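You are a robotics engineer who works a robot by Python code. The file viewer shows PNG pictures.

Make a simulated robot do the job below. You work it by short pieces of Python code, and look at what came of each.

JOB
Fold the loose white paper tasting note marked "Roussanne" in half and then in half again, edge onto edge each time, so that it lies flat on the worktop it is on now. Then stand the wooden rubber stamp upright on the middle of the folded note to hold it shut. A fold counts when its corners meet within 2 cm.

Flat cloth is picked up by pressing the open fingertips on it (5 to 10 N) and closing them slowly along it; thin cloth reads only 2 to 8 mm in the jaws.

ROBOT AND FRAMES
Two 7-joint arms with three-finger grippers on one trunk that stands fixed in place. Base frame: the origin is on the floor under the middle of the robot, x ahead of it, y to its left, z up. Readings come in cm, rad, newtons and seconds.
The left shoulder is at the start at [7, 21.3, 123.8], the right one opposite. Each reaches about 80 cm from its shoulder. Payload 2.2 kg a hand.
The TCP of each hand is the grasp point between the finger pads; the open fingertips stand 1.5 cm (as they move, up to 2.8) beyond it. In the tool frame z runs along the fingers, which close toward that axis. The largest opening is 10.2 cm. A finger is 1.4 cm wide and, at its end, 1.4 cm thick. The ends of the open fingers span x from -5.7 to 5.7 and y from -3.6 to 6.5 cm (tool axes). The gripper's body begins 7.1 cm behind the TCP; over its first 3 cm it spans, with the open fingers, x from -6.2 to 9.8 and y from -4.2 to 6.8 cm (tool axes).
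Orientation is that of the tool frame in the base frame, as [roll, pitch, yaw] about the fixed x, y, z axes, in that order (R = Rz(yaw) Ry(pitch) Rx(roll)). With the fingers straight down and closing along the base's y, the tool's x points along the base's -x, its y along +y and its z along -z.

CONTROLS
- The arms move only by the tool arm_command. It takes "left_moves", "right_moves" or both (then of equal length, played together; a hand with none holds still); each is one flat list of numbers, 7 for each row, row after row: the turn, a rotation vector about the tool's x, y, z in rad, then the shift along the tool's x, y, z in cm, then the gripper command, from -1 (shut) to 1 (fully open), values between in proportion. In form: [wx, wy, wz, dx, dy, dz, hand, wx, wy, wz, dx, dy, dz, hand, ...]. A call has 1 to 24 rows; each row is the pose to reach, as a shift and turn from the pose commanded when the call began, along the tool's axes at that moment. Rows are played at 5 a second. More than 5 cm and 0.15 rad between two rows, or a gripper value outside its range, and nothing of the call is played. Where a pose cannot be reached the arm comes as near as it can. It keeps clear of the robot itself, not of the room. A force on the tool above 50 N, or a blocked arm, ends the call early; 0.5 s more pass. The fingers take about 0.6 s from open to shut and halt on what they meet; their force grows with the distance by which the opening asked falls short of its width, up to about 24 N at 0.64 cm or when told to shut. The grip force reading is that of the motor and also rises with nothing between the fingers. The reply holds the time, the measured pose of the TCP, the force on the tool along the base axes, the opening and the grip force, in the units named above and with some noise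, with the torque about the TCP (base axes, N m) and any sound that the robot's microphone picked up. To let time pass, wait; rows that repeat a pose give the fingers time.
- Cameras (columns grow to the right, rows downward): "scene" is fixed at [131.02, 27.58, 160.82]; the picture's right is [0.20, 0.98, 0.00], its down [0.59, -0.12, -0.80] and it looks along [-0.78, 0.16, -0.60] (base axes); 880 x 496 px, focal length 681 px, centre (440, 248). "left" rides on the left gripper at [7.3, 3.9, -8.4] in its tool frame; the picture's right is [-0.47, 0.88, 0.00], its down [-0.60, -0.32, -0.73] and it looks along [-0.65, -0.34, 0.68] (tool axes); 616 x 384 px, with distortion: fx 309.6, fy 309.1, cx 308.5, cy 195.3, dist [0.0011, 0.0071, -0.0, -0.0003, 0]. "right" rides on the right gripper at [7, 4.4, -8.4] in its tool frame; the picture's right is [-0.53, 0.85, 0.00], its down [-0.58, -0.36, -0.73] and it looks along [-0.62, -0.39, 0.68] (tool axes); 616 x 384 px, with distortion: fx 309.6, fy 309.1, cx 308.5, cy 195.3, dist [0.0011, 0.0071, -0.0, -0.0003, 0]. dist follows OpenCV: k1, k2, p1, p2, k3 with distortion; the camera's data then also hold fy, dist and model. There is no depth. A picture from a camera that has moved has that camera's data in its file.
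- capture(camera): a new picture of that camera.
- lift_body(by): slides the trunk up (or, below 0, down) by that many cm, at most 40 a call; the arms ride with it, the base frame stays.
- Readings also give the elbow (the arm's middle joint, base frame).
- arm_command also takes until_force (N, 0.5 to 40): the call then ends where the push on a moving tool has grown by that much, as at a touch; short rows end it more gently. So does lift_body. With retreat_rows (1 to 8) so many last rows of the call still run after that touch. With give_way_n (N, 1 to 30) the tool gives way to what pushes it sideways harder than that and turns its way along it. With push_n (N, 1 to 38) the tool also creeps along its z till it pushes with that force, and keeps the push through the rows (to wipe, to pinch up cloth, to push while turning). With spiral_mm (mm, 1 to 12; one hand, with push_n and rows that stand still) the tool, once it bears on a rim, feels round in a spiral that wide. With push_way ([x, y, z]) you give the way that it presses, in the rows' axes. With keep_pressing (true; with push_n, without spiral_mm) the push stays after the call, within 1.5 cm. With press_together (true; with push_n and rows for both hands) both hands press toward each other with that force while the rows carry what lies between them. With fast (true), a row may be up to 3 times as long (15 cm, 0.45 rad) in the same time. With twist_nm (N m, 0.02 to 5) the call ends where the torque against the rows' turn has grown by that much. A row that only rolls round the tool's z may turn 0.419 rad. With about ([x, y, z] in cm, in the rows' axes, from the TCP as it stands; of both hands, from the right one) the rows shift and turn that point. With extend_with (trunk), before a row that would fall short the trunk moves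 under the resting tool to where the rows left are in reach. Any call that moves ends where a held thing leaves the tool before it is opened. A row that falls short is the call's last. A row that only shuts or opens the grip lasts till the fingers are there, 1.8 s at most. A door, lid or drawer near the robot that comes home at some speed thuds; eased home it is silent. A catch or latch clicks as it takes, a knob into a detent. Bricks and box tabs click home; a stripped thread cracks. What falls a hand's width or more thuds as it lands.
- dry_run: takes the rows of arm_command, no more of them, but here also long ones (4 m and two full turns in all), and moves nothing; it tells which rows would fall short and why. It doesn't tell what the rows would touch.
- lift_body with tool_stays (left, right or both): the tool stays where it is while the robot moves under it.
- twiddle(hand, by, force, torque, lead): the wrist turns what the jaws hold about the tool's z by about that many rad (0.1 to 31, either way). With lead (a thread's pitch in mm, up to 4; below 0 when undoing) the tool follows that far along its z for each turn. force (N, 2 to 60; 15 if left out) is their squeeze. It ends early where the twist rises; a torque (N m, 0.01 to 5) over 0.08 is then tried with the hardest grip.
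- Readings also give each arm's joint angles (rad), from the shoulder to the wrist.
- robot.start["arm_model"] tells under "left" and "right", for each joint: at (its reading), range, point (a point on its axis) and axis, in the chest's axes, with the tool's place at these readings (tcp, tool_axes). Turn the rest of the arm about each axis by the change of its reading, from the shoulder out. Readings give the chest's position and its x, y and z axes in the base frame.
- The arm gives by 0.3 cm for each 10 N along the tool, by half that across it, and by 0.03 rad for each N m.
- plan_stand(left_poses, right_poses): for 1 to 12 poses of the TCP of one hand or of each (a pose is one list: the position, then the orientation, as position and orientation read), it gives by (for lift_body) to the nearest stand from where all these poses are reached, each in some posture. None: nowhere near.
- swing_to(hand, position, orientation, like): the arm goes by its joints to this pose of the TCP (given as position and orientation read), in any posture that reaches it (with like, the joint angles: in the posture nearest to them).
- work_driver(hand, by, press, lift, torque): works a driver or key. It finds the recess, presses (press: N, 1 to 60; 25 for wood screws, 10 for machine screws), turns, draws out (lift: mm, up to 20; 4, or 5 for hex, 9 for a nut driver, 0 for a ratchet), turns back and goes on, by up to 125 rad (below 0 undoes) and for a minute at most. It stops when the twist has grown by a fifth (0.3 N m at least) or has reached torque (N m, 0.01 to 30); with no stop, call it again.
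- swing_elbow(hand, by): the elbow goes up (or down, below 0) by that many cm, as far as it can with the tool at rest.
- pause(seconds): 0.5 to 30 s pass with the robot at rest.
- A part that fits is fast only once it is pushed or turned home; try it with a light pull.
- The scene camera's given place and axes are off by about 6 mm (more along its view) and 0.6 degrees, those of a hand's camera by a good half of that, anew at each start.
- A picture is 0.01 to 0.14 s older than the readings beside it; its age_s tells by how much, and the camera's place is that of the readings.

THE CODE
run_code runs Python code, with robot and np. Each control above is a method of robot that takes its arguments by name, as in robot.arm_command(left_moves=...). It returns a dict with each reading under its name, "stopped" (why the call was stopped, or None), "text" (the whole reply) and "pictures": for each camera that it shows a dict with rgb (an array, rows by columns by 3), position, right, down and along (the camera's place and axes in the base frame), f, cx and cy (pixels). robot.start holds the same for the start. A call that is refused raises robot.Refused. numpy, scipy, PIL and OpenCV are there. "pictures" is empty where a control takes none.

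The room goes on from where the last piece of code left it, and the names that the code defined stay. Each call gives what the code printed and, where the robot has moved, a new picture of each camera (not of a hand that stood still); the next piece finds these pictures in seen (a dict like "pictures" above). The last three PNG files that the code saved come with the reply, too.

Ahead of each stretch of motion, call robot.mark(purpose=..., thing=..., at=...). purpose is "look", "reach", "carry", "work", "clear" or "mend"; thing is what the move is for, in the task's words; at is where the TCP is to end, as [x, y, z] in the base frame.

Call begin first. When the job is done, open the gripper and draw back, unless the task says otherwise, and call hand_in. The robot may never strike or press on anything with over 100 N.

Request:
begin()

```text
The code runs in /workdir/runs/start0.
time: 0.0
left_position: [29.32, 32.67, 116.09]
left_orientation: [3.141, 0.0, -3.141]
left_force: [1.2, -0.4, -0.3]
left_moment: [0.02, 0.02, -0.01]
left_finger_gap: 9.97
left_finger_force: 0.1
left_joint angles: [0.229, 1.885, 0.169, 2.32, 2.072, -1.644, 0.759]
left_elbow: [7.69, 50.06, 133.92]
right_position: [41.25, 1.31, 116.45]
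right_orientation: [3.14, 0.0, 3.14]
right_force: [0.4, 0.4, -0.3]
right_moment: [0.01, 0.03, 0.02]
right_finger_gap: 9.95
right_finger_force: 0.1
right_joint angles: [1.827, 0.23, -1.412, 1.658, -1.297, 1.761, -1.669]
right_elbow: [35.67, -25.55, 131.66]
trunk travel left (down, up): [-77.5, 16.5]
chest position: [-0.03, -0.1, 123.71]
chest axes: [[1.0, 0.0, 0.0], [0.0, 1.0, 0.0], [0.0, 0.0, 1.0]]
at 0 s; pictures: scene, right, left
```

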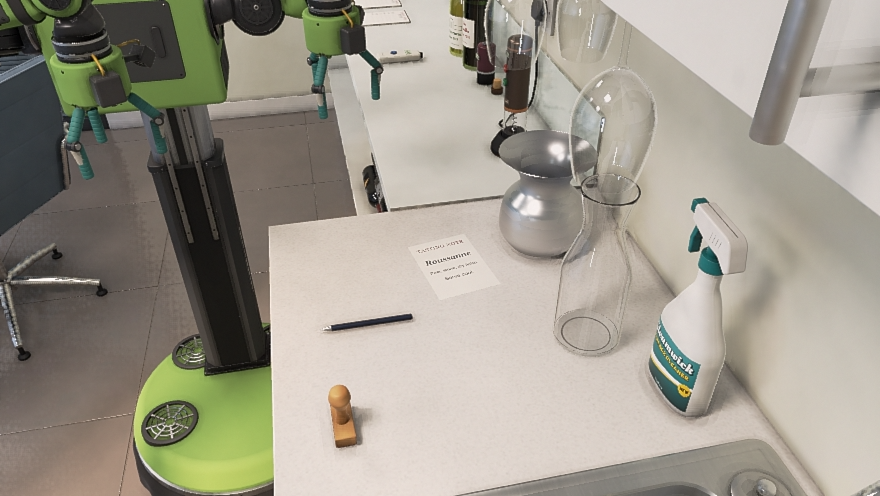

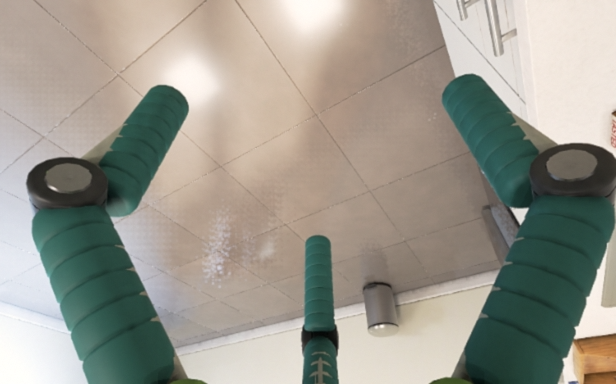

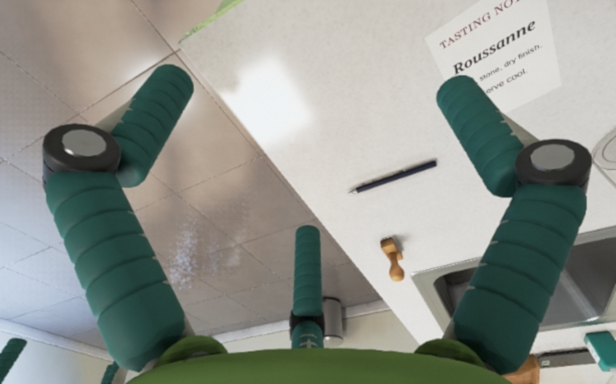

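```python
import numpy as np, cv2, json
from PIL import Image
print(robot.start.keys())
for k,p in robot.start['pictures'].items():
    print(k,{a:(b if a!='rgb' else b.shape) for a,b in p.items()})
print(robot.start['arm_model'])
P=robot.start['pictures']
s=P['scene']['rgb']
Image.fromarray(s[200:330,380:530]).resize((1200,1040),Image.BICUBIC).save('a.png')
Image.fromarray(P['left']['rgb']).resize((1232,768),Image.BICUBIC).save('b.png')
Image.fromarray(s).resize((1760,992),Image.BICUBIC).save('c.png')
```

```text
dict_keys(['stopped', 'text', 'time', 'left_position', 'left_orientation', 'left_force', 'left_moment', 'left_finger_gap', 'left_finger_force', 'left_joint angles', 'left_elbow', 'right_position', 'right_orientation', 'right_force', 'right_moment', 'right_finger_gap', 'right_finger_force', 'right_joint angles', 'right_elbow', 'trunk travel left (down, up)', 'chest position', 'chest axes', 'pictures', 'arm_model'])
scene {'position': array([131.02,  27.58, 160.82]), 'right': array([0.1987, 0.9801, 0.    ]), 'down': array([ 0.5906, -0.1197, -0.798 ]), 'along': array([-0.7821,  0.1586, -0.6027]), 'f': 681.4, 'cx': 440.0, 'cy': 248.0, 'age_s': 0.089, 'rgb': (496, 880, 3)}
right {'position': array([ 34.2 ,   5.68, 124.97]), 'right': array([ 0.5349,  0.8449, -0.0019]), 'down': array([ 0.5767, -0.3635,  0.7316]), 'along': array([ 0.6174, -0.3925, -0.6818]), 'f': 309.6, 'cx': 308.5, 'cy': 195.3, 'fy': 309.1, 'dist': array([ 0.0011,  0.0071, -0.    , -0.0003,  0.    ]), 'model': 'radial', 'age_s': 0.026, 'rgb': (384, 616, 3)}
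left {'position': array([ 22.04,  36.42, 124.39]), 'right': array([ 0.4624,  0.8867, -0.001 ]), 'down': array([ 0.6048, -0.3146,  0.7316]), 'along': array([ 0.6484, -0.3389, -0.6816]), 'f': 309.6, 'cx': 308.5, 'cy': 195.3, 'fy': 309.1, 'dist': array([ 0.0011,  0.0071, -0.    , -0.0003,  0.    ]), 'model': 'radial', 'age_s': 0.023, 'rgb': (384, 616, 3)}
{'left': {'at': [0.22864, 1.88496, 0.16982, 2.31989, 2.07171, -1.64375, 0.75922], 'range': [[-1.15192, 2.96706], [-0.40143, 2.56563], [-2.56563, 2.56563], [0.03491, 2.51327], [-2.86234, 2.86234], [-2.00713, 2.00713], [-3.00197, 3.00197]], 'point': [[7.0, 14.62, 0.0], [7.0, 21.33, 0.0], [6.37, 29.93, 2.72], [7.54, 49.86, 10.17], [15.65, 45.65, 12.2], [29.36, 32.66, 13.58], [29.36, 32.66, 8.08]], 'axis': [[0.0, -1.0, 0.0], [0.974, 0.0, 0.2266], [0.07, -0.9511, -0.3009], [0.377, 0.3045, -0.8747], [-0.724, 0.6859, -0.0732], [-0.6878, -0.7259, -0.0002], [-0.0004, 0.0, 1.0]], 'slides': [False, False, False, False, False, False, False], 'tcp': [29.37, 32.66, -7.77], 'tool_axes': [[-1.0, -0.0009, -0.0004], [-0.0009, 1.0, 0.0], [0.0004, 0.0, -1.0]]}, 'right': {'at': [1.82788, 0.23073, -1.41127, 1.65824, -1.29748, 1.76121, -1.66801], 'range': [[-1.15192, 2.96706], [-0.40143, 2.56563], [-2.56563, 2.56563], [0.03491, 2.51327], [-2.86234, 2.86234], [-2.00713, 2.00713], [-3.00197, 3.00197]], 'point': [[7.0, -14.62, 0.0], [7.0, -21.33, 0.0], [15.52, -23.4, 2.24], [35.91, -25.47, 8.07], [39.49, -17.17, 10.51], [41.3, 1.33, 14.08], [41.29, 1.33, 8.58]], 'axis': [[0.0, -1.0, 0.0], [0.2542, 0.0, -0.9671], [0.9415, -0.2288, 0.2475], [-0.2862, -0.1546, 0.9456], [0.0951, 0.9774, 0.1886], [-0.9953, 0.0968, 0.0002], [-0.0002, -0.0007, -1.0]], 'slides': [False, False, False, False, False, False, False], 'tcp': [41.29, 1.32, -7.27], 'tool_axes': [[-1.0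, -0.0002, 0.0002], [-0.0002, 1.0, -0.0007], [-0.0002, -0.0007, -1.0]]}}
at 0 s; pictures: a.png, b.png, c.png
```

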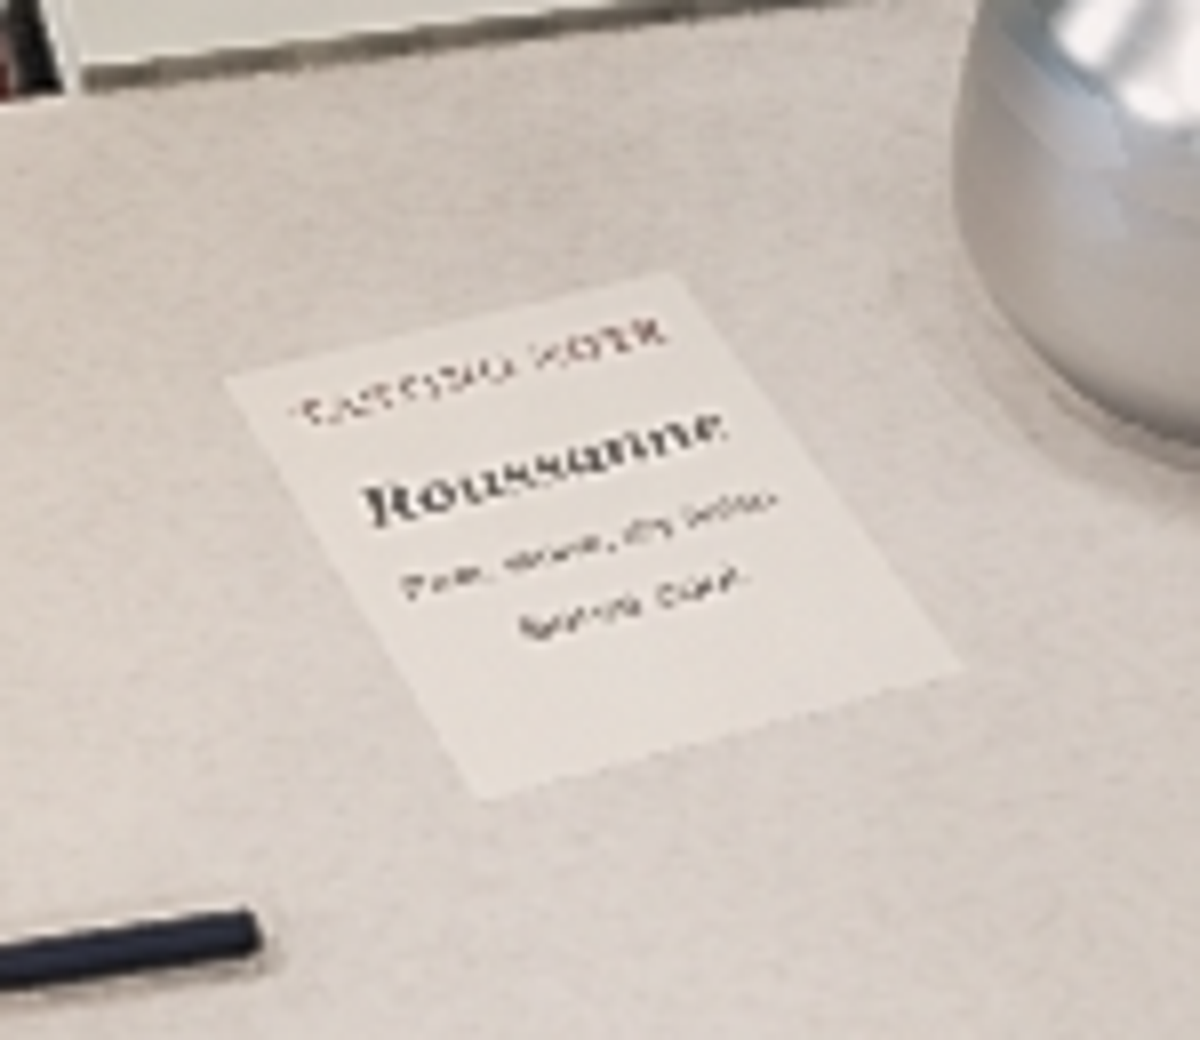

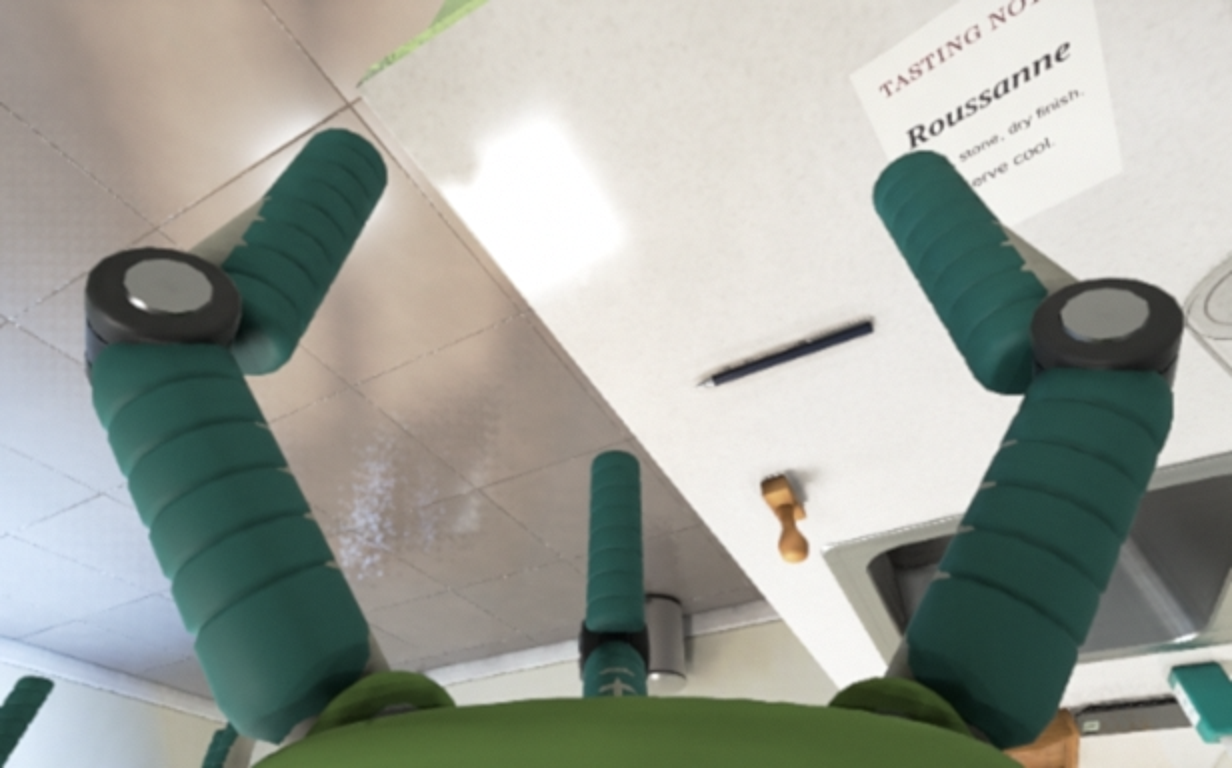

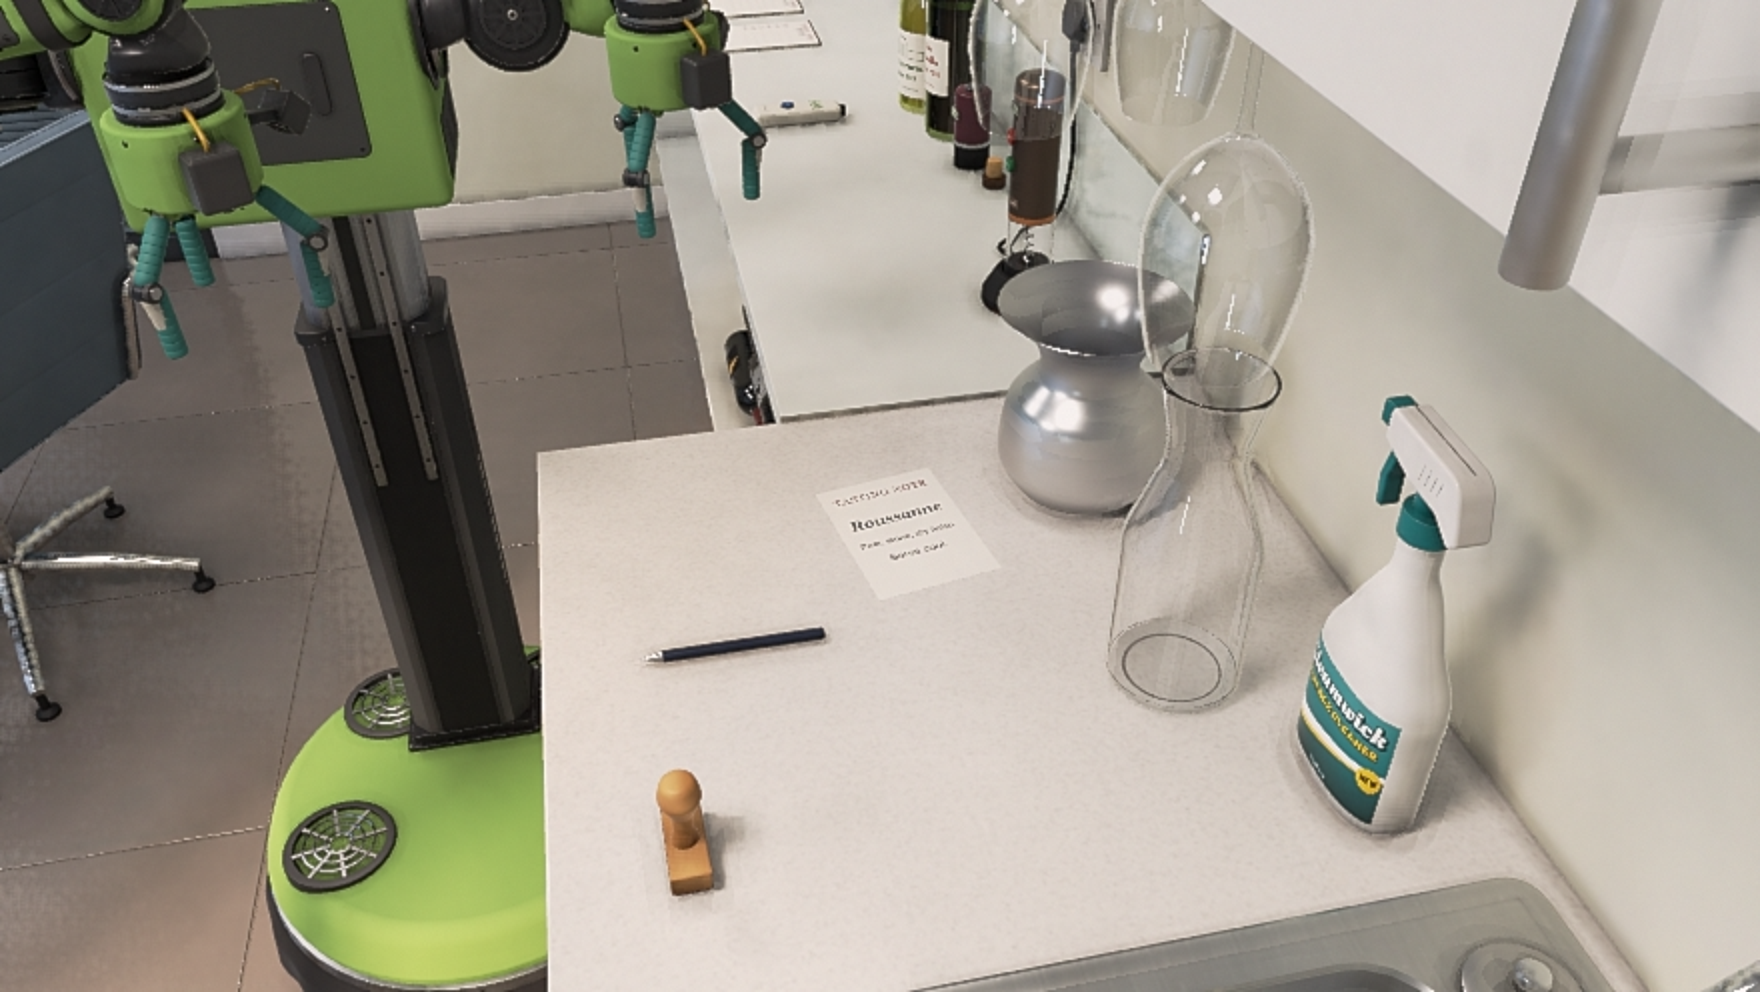

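```python
from scipy.spatial.transform import Rotation as Rot
def ray(p,u,v):
    if 'dist' in p:
        K=np.array([[p['f'],0,p['cx']],[0,p['fy'],p['cy']],[0,0,1]])
        x,y=cv2.undistortPoints(np.array([[[u,v]]],float),K,np.array(p['dist']))[0,0]
    else:
        x=(u-p['cx'])/p['f'];y=(v-p['cy'])/p['f']
    d=np.array(p['along'])+x*np.array(p['right'])+y*np.array(p['down'])
    return np.array(p['position']),d/np.linalg.norm(d)
def tri(*rs):
    A=np.zeros((3,3));b=np.zeros(3)
    for o,d in rs:
        M=np.eye(3)-np.outer(d,d);A+=M;b+=M@o
    X=np.linalg.solve(A,b)
    return X,[np.linalg.norm(np.cross(X-o,d)) for o,d in rs]
def onz(p,u,v,z):
    o,d=ray(p,u,v);return o+d*(z-o[2])/d[2]
def proj(p,X):
    X=np.array(X,float)-p['position']
    z=X@p['along'];x=X@p['right']/z;y=X@p['down']/z
    if 'dist' in p:
        r2=x*x+y*y;k=1+p['dist'][0]*r2+p['dist'][1]*r2*r2
        return np.array([p['cx']+p['f']*x*k,p['cy']+p['fy']*y*k])
    return np.array([p['cx']+p['f']*x,p['cy']+p['f']*y])
np.set_printoptions(precision=2,suppress=True)
S=P['scene'];L=P['left']
pairs={'TL':((380+223/8-.5,200+379/8-.5),(425-.5,37.5-.5)),'BR':((380+966/8-.5,200+667/8-.5),(561.5-.5,85.5-.5)),
'pentip':((322,329.5),(349,192)),'penend':((412,316.5),(436,162)),'stamptop':((339.5,394),(396.5,273)),'corner':((268.5,226),(179,43))}
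for k,(a,b) in pairs.items():
    print(k,*tri(ray(S,*a),ray(L,*b)))
for z in (88,90,92):
    print(z)
    C=[onz(S,380+u/8-.5,200+v/8-.5,z) for u,v in [(223,379),(670,270),(966,667),(483,801)]]
    print(np.array(C),[np.linalg.norm(C[i]-C[(i+1)%4]) for i in range(4)])
```

```text
TL [38.4  41.   90.59] [np.float64(0.3454745047222635), np.float64(0.3454745047222763)]
BR [50.91 53.83 90.7 ] [np.float64(0.18445944087766364), np.float64(0.18445944087764077)]
pentip [56.3  25.36 90.78] [np.float64(0.34309738343666524), np.float64(0.3430973834366668)]
penend [56.1  38.77 90.85] [np.float64(0.29817832811412415), np.float64(0.29817832811414463)]
stamptop [74.18 26.87 96.54] [np.float64(0.26057180645026107), np.float64(0.2605718064502605)]
corner [27.17 17.69 90.17] [np.float64(0.4549789494902688), np.float64(0.45497894949026635)]
88
[[35.05 41.13 88.  ]
 [32.99 51.79 88.  ]
 [47.93 54.64 88.  ]
 [50.05 43.98 88.  ]] [np.float64(10.860604035515948), np.float64(15.210088429664065), np.float64(10.867874132697393), np.float64(15.270512155970101)]
90
[[37.68 40.75 90.  ]
 [35.68 51.13 90.  ]
 [50.21 53.9  90.  ]
 [52.27 43.53 90.  ]] [np.float64(10.562317739566602), np.float64(14.792343622477464), np.float64(10.56938816365874), np.float64(14.851107812219213)]
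92
[[40.32 40.38 92.  ]
 [38.37 50.46 92.  ]
 [52.49 53.15 92.  ]
 [54.5  43.08 92.  ]] [np.float64(10.264031443617242), np.float64(14.374598815290877), np.float64(10.270902194620088), np.float64(14.431703468468308)]
at 0 s; pictures: none, as the robot has not moved
```

```python
z=90.2
for k,(u,v) in {'corner':(268.5,226),'front':(274,495),'side1':(387,212),'side2':(500,197),'back1':(630,232),'back2':(820,490),'spit_front':(545,257),'carafe_c':(587,332),'spray':(680,408),'stamp_fl':(335.5,447),'stamp_fr':(356,444),'sink':(470,493)}.items():
    print(k,onz(S,u,v,z))
ims=[robot.capture(camera='scene')['pictures']['scene']['rgb'].astype(float) for i in range(6)]
m=np.mean(ims,0).astype(np.uint8)
Image.fromarray(m[0:260,420:720]).resize((1500,1300),Image.BICUBIC).save('a.png')
Image.fromarray(m[0:200,20:400]).resize((1520,800),Image.BICUBIC).save('b.png')
Image.fromarray(m[370:460,300:390]).resize((900,900),Image.BICUBIC).save('c.png')
```

```text
corner [26.83 17.27 90.2 ]
front [82.22 17.8  90.2 ]
side1 [26.61 38.75 90.2 ]
side2 [25.83 60.6  90.2 ]
back1 [41.46 80.15 90.2 ]
back2 [94.24 80.39 90.2 ]
spit_front [45.38 63.05 90.2 ]
carafe_c [63.89 63.37 90.2 ]
spray [79.76 70.1  90.2 ]
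stamp_fl [76.93 25.33 90.2 ]
stamp_fr [76.99 27.86 90.2 ]
sink [86.49 40.18 90.2 ]
at 0 s; pictures: a.png, b.png, c.png
```

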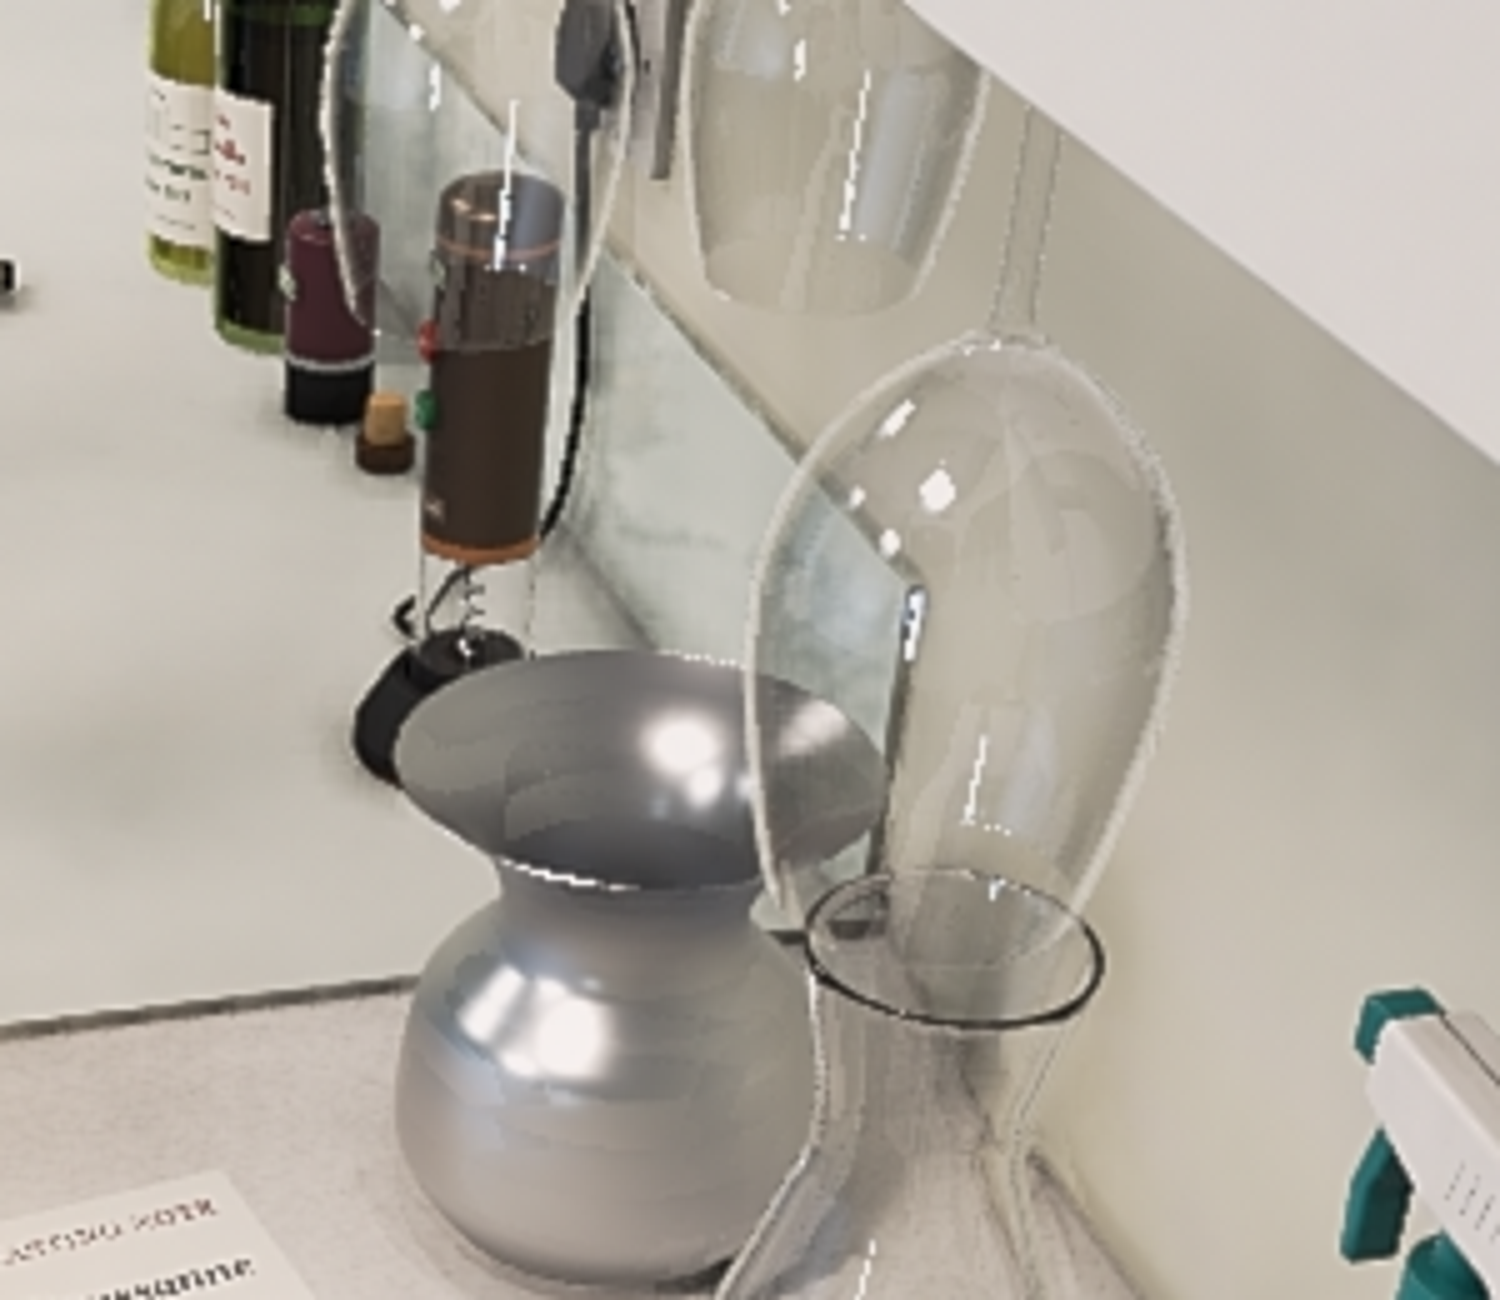

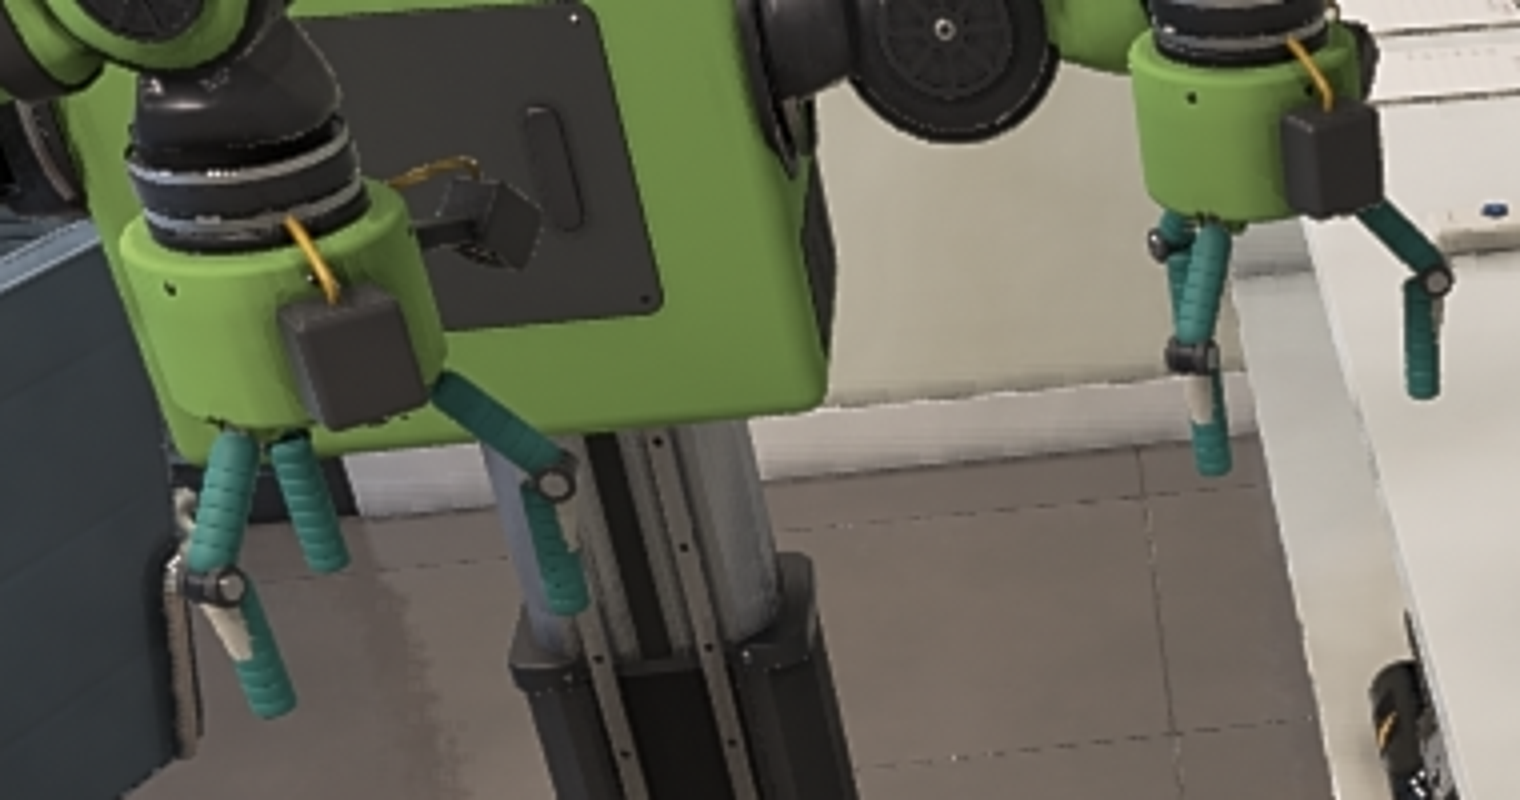

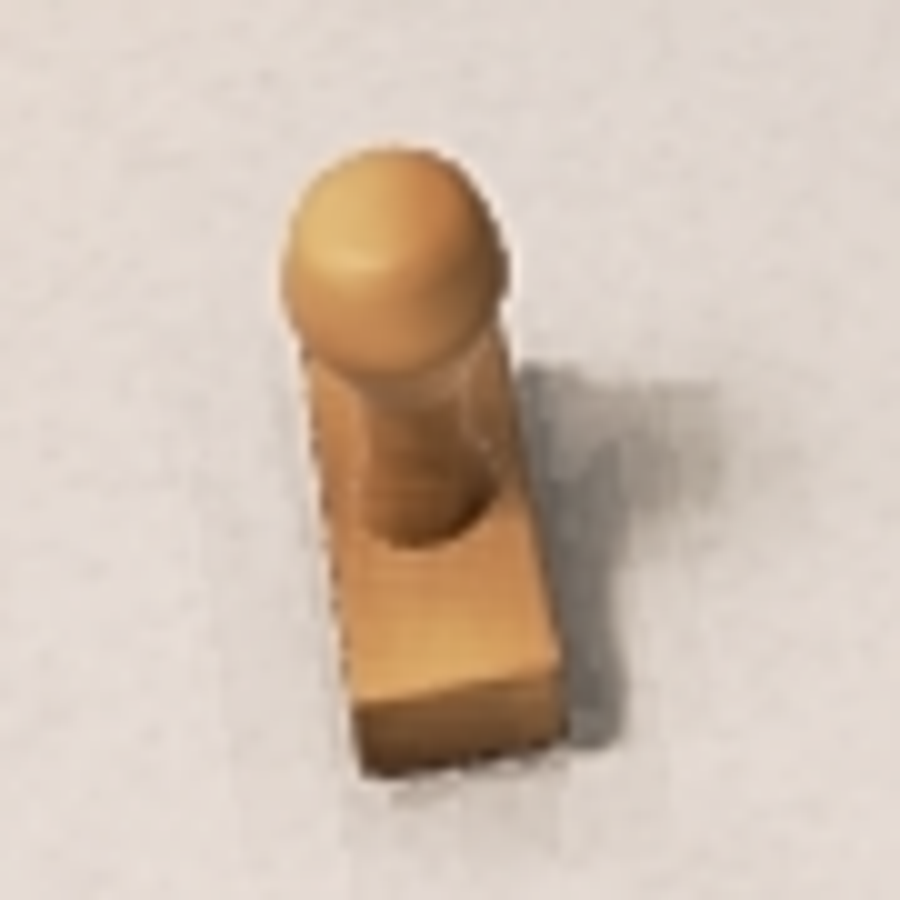

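```python
from scipy.spatial.transform import Slerp
from scipy.optimize import least_squares
AM=robot.start['arm_model']
state={'r':robot.start}
def Rof(o): return Rot.from_euler('xyz',o).as_matrix()
def rv(v): return Rot.from_rotvec(np.array(v,float)).as_matrix()
def meas(h,r=None):
    r=r or state['r']; return np.array(r[h+'_position'],float),Rof(r[h+'_orientation'])
def fk(h,q,chest):
    m=AM[h];R=np.eye(3);t=np.zeros(3);pts=[]
    for i in range(7):
        p=np.array(m['point'][i]);a=np.array(m['axis'][i]);a=a/np.linalg.norm(a)
        pts.append(R@p+t+chest)
        Ri=rv(a*(q[i]-m['at'][i]))
        t=R@(p-Ri@p)+t;R=R@Ri
    return R@np.array(m['tcp'])+t+chest,R@np.array(m['tool_axes']).T,pts
def ik(h,p,R,q0,chest,w=0.05):
    lo,hi=np.array(AM[h]['range']).T
    def f(q):
        a,B,_=fk(h,q,chest)
        return np.r_[a-p,20*Rot.from_matrix(B@R.T).as_rotvec(),w*(q-q0)]
    s=least_squares(f,np.clip(q0,lo+1e-3,hi-1e-3),bounds=(lo,hi))
    return s.x,np.linalg.norm(s.fun[:6])
cmd={h:meas(h) for h in('left','right')}
grip={'left':1.0,'right':1.0}
def g_of(gap): return gap/10.2*2-1
def rows(h,poses):
    p0,R0=cmd[h];out=[]
    for p,R,g in poses:
        out+=list(Rot.from_matrix(R0.T@R).as_rotvec())+list(R0.T@(np.array(p)-p0))+[float(np.clip(g,-1,1))]
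    return [float(x) for x in out]
def ease(t): return t*t*(3-2*t)
def path(p0,R0,g0,p1,R1,g1,n,via=None,ez=True):
    out=[];w=Rot.from_matrix(R1@R0.T).as_rotvec();p0=np.array(p0,float);p1=np.array(p1,float)
    for i in range(1,n+1):
        t=i/n
        if ez:t=0.35*t+0.65*ease(t)
        p=p0+(p1-p0)*t if via is None else (1-t)**2*p0+2*t*(1-t)*np.array(via)+t*t*p1
        out.append((p,rv(w*t)@R0,g0+(g1-g0)*t))
    return out
def to(h,p1,R1,g1,n,via=None,ez=True):
    return path(*cmd[h],grip[h],p1,cmd[h][1] if R1 is None else R1,grip[h] if g1 is None else g1,n,via,ez)
def steps(h,ps):
    a=[cmd[h]]+[(p,R) for p,R,g in ps]
    return max(np.linalg.norm(a[i+1][0]-a[i][0]) for i in range(len(ps))),max(Rot.from_matrix(a[i+1][1]@a[i][1].T).magnitude() for i in range(len(ps)))
def show(r):
    print('t',r['time'],'stopped',r['stopped'])
    for h in('left','right'):
        print(h,r[h+'_position'],r[h+'_orientation'],'F',r[h+'_force'],'M',r[h+'_moment'],'gap',r[h+'_finger_gap'],r[h+'_finger_force'],'elb',r[h+'_elbow'],'q',r[h+'_joint angles'])
def go(left=None,right=None,**kw):
    a={}
    if left:a['left_moves']=rows('left',left)
    if right:a['right_moves']=rows('right',right)
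    r=robot.arm_command(**a,**kw);state['r']=r
    for h,ps in(('left',left),('right',right)):
        if ps:
            grip[h]=ps[-1][2]
            cmd[h]=(np.array(ps[-1][0],float),ps[-1][1])
            if r['stopped'] or 'push_n' in kw: cmd[h]=(meas(h)[0],ps[-1][1] if np.linalg.norm(Rot.from_matrix(meas(h)[1]@ps[-1][1].T).as_rotvec())<0.03 else meas(h)[1])
    show(r);return r
def dry(left=None,right=None):
    a={}
    if left:a['left_moves']=rows('left',left)
    if right:a['right_moves']=rows('right',right)
    print(robot.dry_run(**a)['text'])
def frame(z,d,az):
    # tool z along z; the tool azimuth az (deg) points along d
    z=np.array(z,float);z/=np.linalg.norm(z);d=np.array(d,float);d=d-z*(d@z);d/=np.linalg.norm(d)
    return np.c_[d,np.cross(z,d),z]@rv([0,0,-np.radians(az)])
ang=np.radians(10.8);U=np.array([np.cos(ang),np.sin(ang),0]);V=np.array([-np.sin(ang),np.cos(ang),0]);Z=np.array([0,0,1.])
chest=np.array(robot.start['chest position'])
for dz in(0,-7):
    ch=chest+[0,0,dz];print('dz',dz)
    A=np.array([32.5,14.4,90.2]);Rg=frame(V,Z,150)
    pg=A+1.3*U+(2.3-2.8)*V
    q=np.array(robot.start['right_joint angles'])
    for p,R,g in path(*cmd['right'],1,pg-5*V,Rg,0,12): q,e=ik('right',p,R,q,ch)
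    print(q,e,fk('right',q,ch)[2][3])
    c=A+7.4*U+0.6*Z
    for a in np.linspace(0,np.pi,7):
        Ra=rv(V*a);q,e=ik('right',c+Ra@(pg-c),Ra@Rg,q,ch);print(round(a,2),q,round(e,2),fk('right',q,ch)[2][3])
# spittoon
for zz in(96,97,98):print('belly',onz(S,545,216,zz))
for zz in(106,108,110):print('rim',onz(S,499,150,zz),onz(S,598,153,zz),onz(S,549,153,zz))
```

```text
dz 0
[ 1.2   0.33 -2.29  1.45 -2.4  -0.88 -2.33] 5.916730177069711e-05 [ 33.57 -29.18 111.44]
0.0 [ 1.16  0.22 -2.24  1.41 -2.35 -0.8  -2.35] 0.0 [ 33.7  -25.96 110.19]
0.52 [ 1.29  0.22 -2.3   1.52 -2.21 -0.8  -1.88] 0.0 [ 35.14 -25.88 113.47]
1.05 [ 1.4   0.17 -2.37  1.52 -2.11 -0.85 -1.34] 0.0 [ 36.23 -24.66 116.54]
1.57 [ 1.46  0.1  -2.44  1.42 -2.05 -0.94 -0.74] 0.0 [ 36.77 -22.56 118.34]
2.09 [ 1.46  0.01 -2.51  1.24 -2.02 -1.05 -0.11] 0.0 [ 36.71 -20.02 118.08]
2.62 [ 1.38 -0.07 -2.57  1.   -2.04 -1.14  0.52] 0.0 [ 35.92 -17.8  115.54]
3.14 [ 1.23 -0.12 -2.57  0.72 -2.11 -1.21  1.15] 0.0 [ 34.18 -16.15 111.47]
dz -7
[ 1.36  0.43 -2.25  1.7  -2.35 -0.75 -2.31] 4.717365779949752e-05 [ 34.39 -31.86 109.13]
0.0 [ 1.31  0.32 -2.18  1.67 -2.29 -0.66 -2.35] 0.0 [ 34.94 -28.6  107.53]
0.52 [ 1.44  0.3  -2.24  1.74 -2.14 -0.68 -1.88] 0.0 [ 35.97 -28.19 111.13]
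1.05 [ 1.56  0.25 -2.31  1.72 -2.05 -0.76 -1.32] 0.0 [ 36.72 -26.76 114.58]
1.57 [ 1.64  0.17 -2.38  1.62 -2.   -0.86 -0.72] 0.0 [ 37.11 -24.53 116.76]
2.09 [ 1.65  0.08 -2.46  1.45 -1.98 -0.97 -0.1 ] 0.0 [ 37.26 -21.92 116.91]
2.62 [ 1.6  -0.01 -2.54  1.26 -1.96 -1.07  0.49] 0.0 [ 37.17 -19.47 115.16]
3.14 [ 1.5  -0.06 -2.57  1.09 -1.99 -1.13  1.06] 0.0 [ 36.73 -18.13 112.04]
belly [41.66 63.73 96.  ]
belly [43.04 63.18 97.  ]
belly [44.42 62.62 98.  ]
rim [ 35.54  56.87 106.  ] [ 39.73  72.48 106.  ] [ 38.14  64.62 106.  ]
rim [ 39.02  55.8  108.  ] [ 43.06  70.85 108.  ] [ 41.53  63.27 108.  ]
rim [ 42.51  54.73 110.  ] [ 46.39  69.21 110.  ] [ 44.92  61.92 110.  ]
at 0 s; pictures: none, as the robot has not moved
```

```python
TL0=np.array([37.9,40.75,90.2])
pL=TL0+9*U+5*V;pL[2]=95.3
RL=frame(-Z,U,210)
A=np.array([32.5,14.4,90.3]);Rg=frame(V,Z,150)
pg=A+1.3*U+(2.3-2.8)*V
pR=pg-5.5*V
robot.mark(purpose='reach',thing='tasting note',at=pL.tolist())
r=robot.lift_body(by=-10);state['r']=r;show(r)
for h in cmd: cmd[h]=meas(h)
n=18
lp=to('left',pL,RL,g_of(3.2),n,via=[42,38,96.5])
rp=to('right',pR,Rg,g_of(4.0),n,via=[38,0,94])
print(steps('left',lp),steps('right',rp))
dry(lp,rp)
ch=np.array(r['chest position']);q=np.array(r['left_joint angles'])
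for p,R,g in lp[2::3]:
    q,e=ik('left',p,R,q,ch);f=fk('left',q,ch);print(q,round(e,2),f[2][3],f[2][5])
```

```text
t 1.8 stopped None
left [29.38, 32.65, 106.17] [3.139, 0.001, -3.141] F [0.9, -0.1, -0.1] M [-0.04, -0.01, 0.03] gap 9.97 0.0 elb [7.57, 50.15, 123.94] q [0.229, 1.885, 0.171, 2.32, 2.072, -1.644, 0.759]
right [41.24, 1.29, 106.54] [3.14, 0.0, 3.14] F [-0.5, 0.1, 0.4] M [-0.01, -0.01, -0.01] gap 9.95 0.1 elb [35.86, -25.58, 121.94] q [1.831, 0.23, -1.414, 1.658, -1.295, 1.759, -1.669]
(np.float64(1.9046425185624785), 0.05221611598689563) (np.float64(1.4434722799602049), 0.14035851462292628)
right hand would fall short: row 13, 14, 15, 16, 17, 18 (row 13: joint 7 at its end (1 is at the shoulder); short by 0.5 cm and 0.052 rad; another posture of the arm reaches the last pose; with extend_with the robot looks for a place from which the rows are in reach)
[ 0.09  1.91  0.18  2.25  2.   -1.56  0.77] 0.0 [  8.81  49.52 124.67] [ 31.95  33.78 125.56]
[-0.12  1.96  0.2   2.11  1.94 -1.43  0.78] 0.0 [ 11.19  48.92 125.51] [ 35.85  35.98 122.69]
[-0.33  2.02  0.24  1.93  1.94 -1.32  0.8 ] 0.0 [ 14.03  48.15 125.93] [ 39.79  38.97 119.97]
[-0.49  2.07  0.27  1.74  1.97 -1.25  0.8 ] 0.0 [ 16.5   47.48 125.71] [ 42.91  42.32 118.02]
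[-0.6   2.09  0.3   1.57  2.02 -1.23  0.79] 0.0 [ 18.18  47.04 125.2 ] [ 44.89  45.4  117.  ]
[-0.66  2.1   0.31  1.47  2.05 -1.23  0.79] 0.0 [ 19.03  46.82 124.81] [ 45.8   47.35 116.65]
at 2 s; pictures: scene, right, left
```

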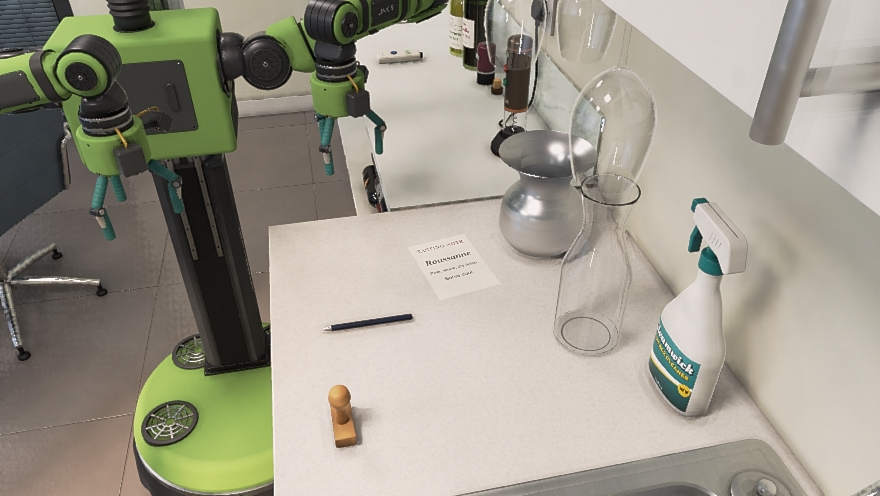

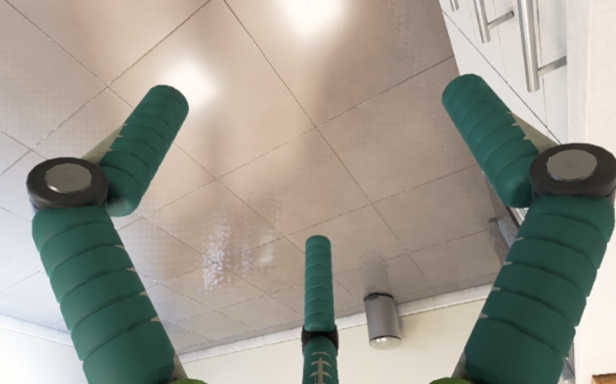

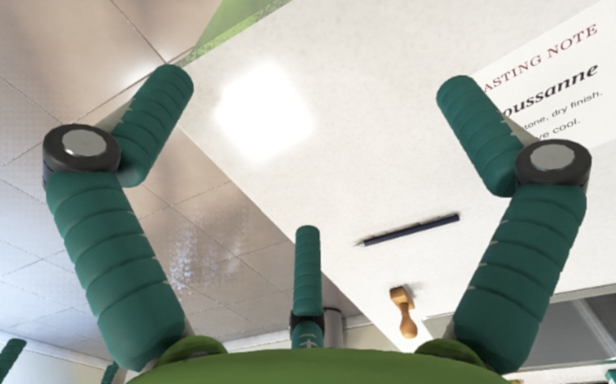

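```python
ch=np.array(state['r']['chest position']);q0=np.array(state['r']['right_joint angles'])
qR,e=ik('right',pR,Rg,np.array([1.4,0.6,-2.2,1.8,-2.3,-0.7,-2.3]),ch);print(qR,e)
for t in np.linspace(0,1,11):
    p,R,pts=fk('right',q0+(qR-q0)*t,ch)
    tips=[p+R@np.array([5.8*np.cos(a),5.8*np.sin(a),1.5]) for a in np.radians([90,210,330])]
    print(p,'ymax tip',max(tips,key=lambda x:x[1]),'cam',p+R@[7,4.4,-8.4],'elbow',pts[3])
q=qR.copy();c=A+7.4*U+0.6*Z
for a in np.linspace(0,np.pi,7):
    Ra=rv(V*a);q,e=ik('right',c+Ra@(pg-c),Ra@Rg,q,ch);print(round(a,2),q,round(e,2),fk('right',q,ch)[2][3])
```

```text
[ 1.43  0.48 -2.23  1.8  -2.36 -0.71 -2.27] 2.7805411058195205e-05
[ 41.25   1.32 106.56] ymax tip [ 41.24   7.12 105.06] cam [ 34.24   5.72 114.96] elbow [ 35.87 -25.48 121.96]
[ 44.25   4.11 103.12] ymax tip [ 44.2   10.07 102.53] cam [ 36.49   7.03 111.5 ] elbow [ 36.12 -26.2  120.54]
[ 47.02   6.47 100.2 ] ymax tip [ 46.71  12.44 100.46] cam [ 38.39   7.83 108.1 ] elbow [ 36.29 -26.95 119.1 ]
[49.21  8.43 97.75] ymax tip [48.43 14.28 98.76] cam [ 39.75   8.16 104.79] elbow [ 36.36 -27.71 117.66]
[50.52 10.02 95.73] ymax tip [49.09 15.61 97.35] cam [ 40.46   8.07 101.56] elbow [ 36.33 -28.48 116.22]
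[50.73 11.26 94.06] ymax tip [48.53 16.43 96.15] cam [40.43  7.59 98.45] elbow [ 36.21 -29.26 114.8 ]
[49.73 12.1  92.68] ymax tip [46.7  16.66 95.11] cam [39.61  6.73 95.48] elbow [ 36.   -30.06 113.39]
[47.49 12.41 91.57] ymax tip [43.68 16.2  94.23] cam [38.02  5.49 92.71] elbow [ 35.69 -30.86 112.  ]
[44.11 12.07 90.76] ymax tip [39.63 14.9  93.55] cam [35.7   3.83 90.22] elbow [ 35.29 -31.67 110.65]
[39.81 10.89 90.31] ymax tip [44.87 13.01 92.71] cam [32.74  1.72 88.1 ] elbow [ 34.8  -32.49 109.34]
[34.9   8.75 90.3 ] ymax tip [39.55 11.16 93.2 ] cam [29.29 -0.87 86.44] elbow [ 34.23 -33.32 108.09]
0.0 [ 1.36  0.36 -2.13  1.76 -2.29 -0.6  -2.32] 0.0 [ 35.08 -29.72 106.14]
0.52 [ 1.49  0.34 -2.2   1.82 -2.14 -0.63 -1.85] 0.0 [ 35.98 -29.23 109.89]
1.05 [ 1.62  0.29 -2.27  1.79 -2.04 -0.71 -1.29] 0.0 [ 36.6  -27.73 113.54]
1.57 [ 1.71  0.2  -2.35  1.69 -2.   -0.82 -0.69] 0.0 [ 36.93 -25.44 115.89]
2.09 [ 1.72  0.11 -2.43  1.52 -1.98 -0.94 -0.08] 0.0 [ 37.15 -22.8  116.21]
2.62 [ 1.68  0.02 -2.5   1.35 -1.96 -1.04  0.51] 0.0 [ 37.25 -20.31 114.68]
3.14 [ 1.59 -0.04 -2.57  1.2  -1.95 -1.11  1.05] 0.0 [ 37.1  -18.58 112.07]
at 2 s; pictures: none, as the robot has not moved
```

```python
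pS=pR-2.5*V+2*Z
qS,e=ik('right',pS,Rg,qR,ch)
robot.mark(purpose='reach',thing='tasting note',at=pS.tolist())
r=robot.swing_to(hand='right',position=pS.tolist(),orientation=Rot.from_matrix(Rg).as_euler('xyz').tolist(),like=qS.tolist());state['r']=r;show(r)
cmd['right']=(pS,Rg)
assert np.linalg.norm(meas('right')[0]-pS)<0.6
pL=TL0+9*U+4.7*V;pL[2]=95.3
robot.mark(purpose='reach',thing='tasting note',at=pL.tolist())
n=12
lp=to('left',pL,RL,g_of(3.2),n,via=[42,38,96.5])
rp=to('right',pR,Rg,g_of(4.0),n)
r=go(lp,rp)
```

```text
t 5.6 stopped None
left [29.39, 32.72, 106.0] [3.141, 0.001, 3.141] F [-0.2, -0.1, -0.1] M [-0.01, 0.03, -0.02] gap 9.97 0.0 elb [7.57, 49.61, 123.87] q [0.227, 1.89, 0.176, 2.316, 2.079, -1.646, 0.757]
right [35.25, 6.31, 92.24] [1.566, 1.045, -2.962] F [0.2, 1.1, -0.1] M [-0.02, -0.01, 0.01] gap 9.95 0.0 elb [33.76, -35.21, 110.35] q [1.522, 0.552, -2.279, 1.864, -2.358, -0.744, -2.246]
t 9.1 stopped None
left [45.89, 46.94, 95.13] [-3.139, -0.007, -2.434] F [0.5, 0.2, 1.3] M [0.02, 0.01, 0.0] gap 3.01 0.0 elb [19.28, 46.92, 124.57] q [-0.668, 2.107, 0.318, 1.475, 2.058, -1.23, 0.787]
right [34.84, 8.73, 90.34] [1.561, 1.045, -2.962] F [0.2, -0.6, -0.1] M [0.01, 0.0, 0.0] gap 3.77 0.0 elb [34.36, -33.01, 108.29] q [1.436, 0.478, -2.238, 1.801, -2.339, -0.716, -2.286]
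at 9 s; pictures: scene, right, left
```

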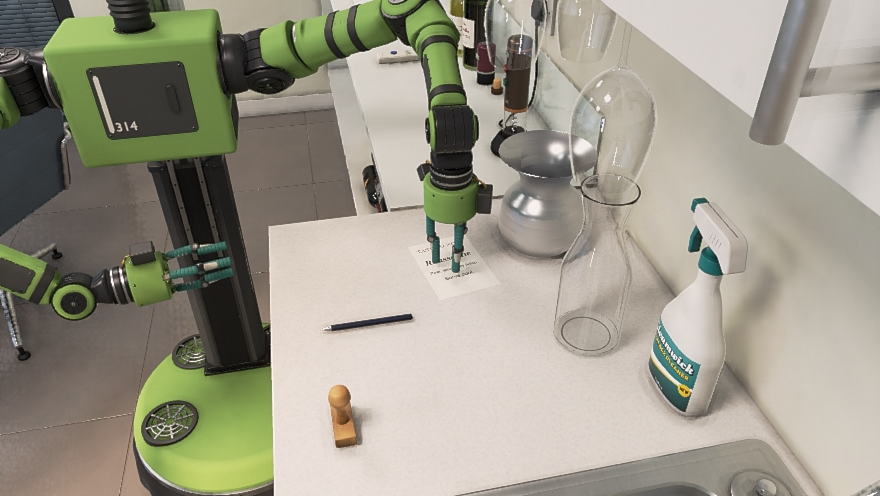

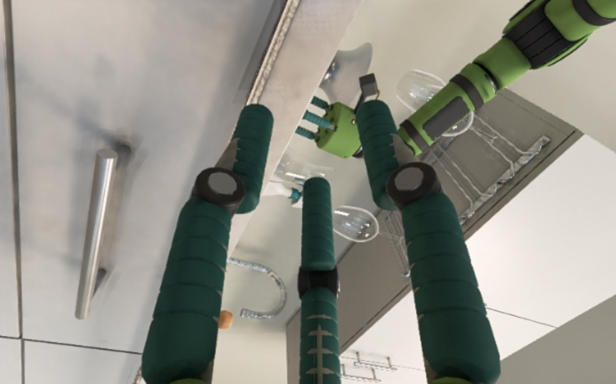

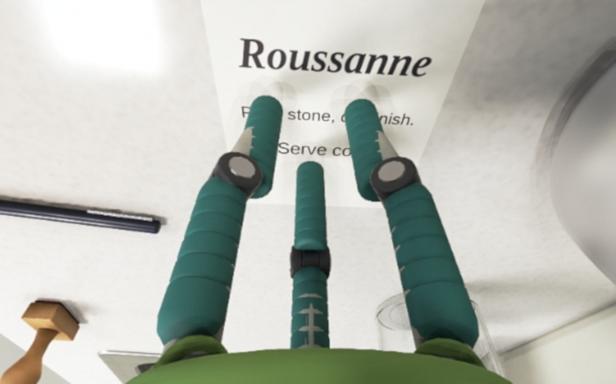

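```python
def up(p,name,s=2,box=None):
    im=p['rgb'] if isinstance(p,dict) else p
    if box: im=im[box[1]:box[3],box[0]:box[2]]
    Image.fromarray(im).resize((int(im.shape[1]*s),int(im.shape[0]*s)),Image.BICUBIC).save(name)
P1=dict(seen)
up(P1['right'],'a.png',2.5);up(P1['left'],'b.png',2.5)
print('glass1',tri(ray(S,612,125),ray(P1['right'],355,223)))
print('glass2',tri(ray(S,516,15),ray(P1['right'],447,113)))
print('glass3',tri(ray(S,586,10),ray(P1['right'],421,90)))
```

```text
glass1 (array([ 70.83,  58.3 , 127.83]), [np.float64(0.06530646243055478), np.float64(0.06530646243054869)])
glass2 (array([ 36.49,  57.83, 128.55]), [np.float64(0.15711918276656545), np.float64(0.15711918276659786)])
glass3 (array([ 35.94,  69.21, 127.67]), [np.float64(0.6122293507004768), np.float64(0.6122293507005038)])
at 9 s; pictures: a.png, b.png
```

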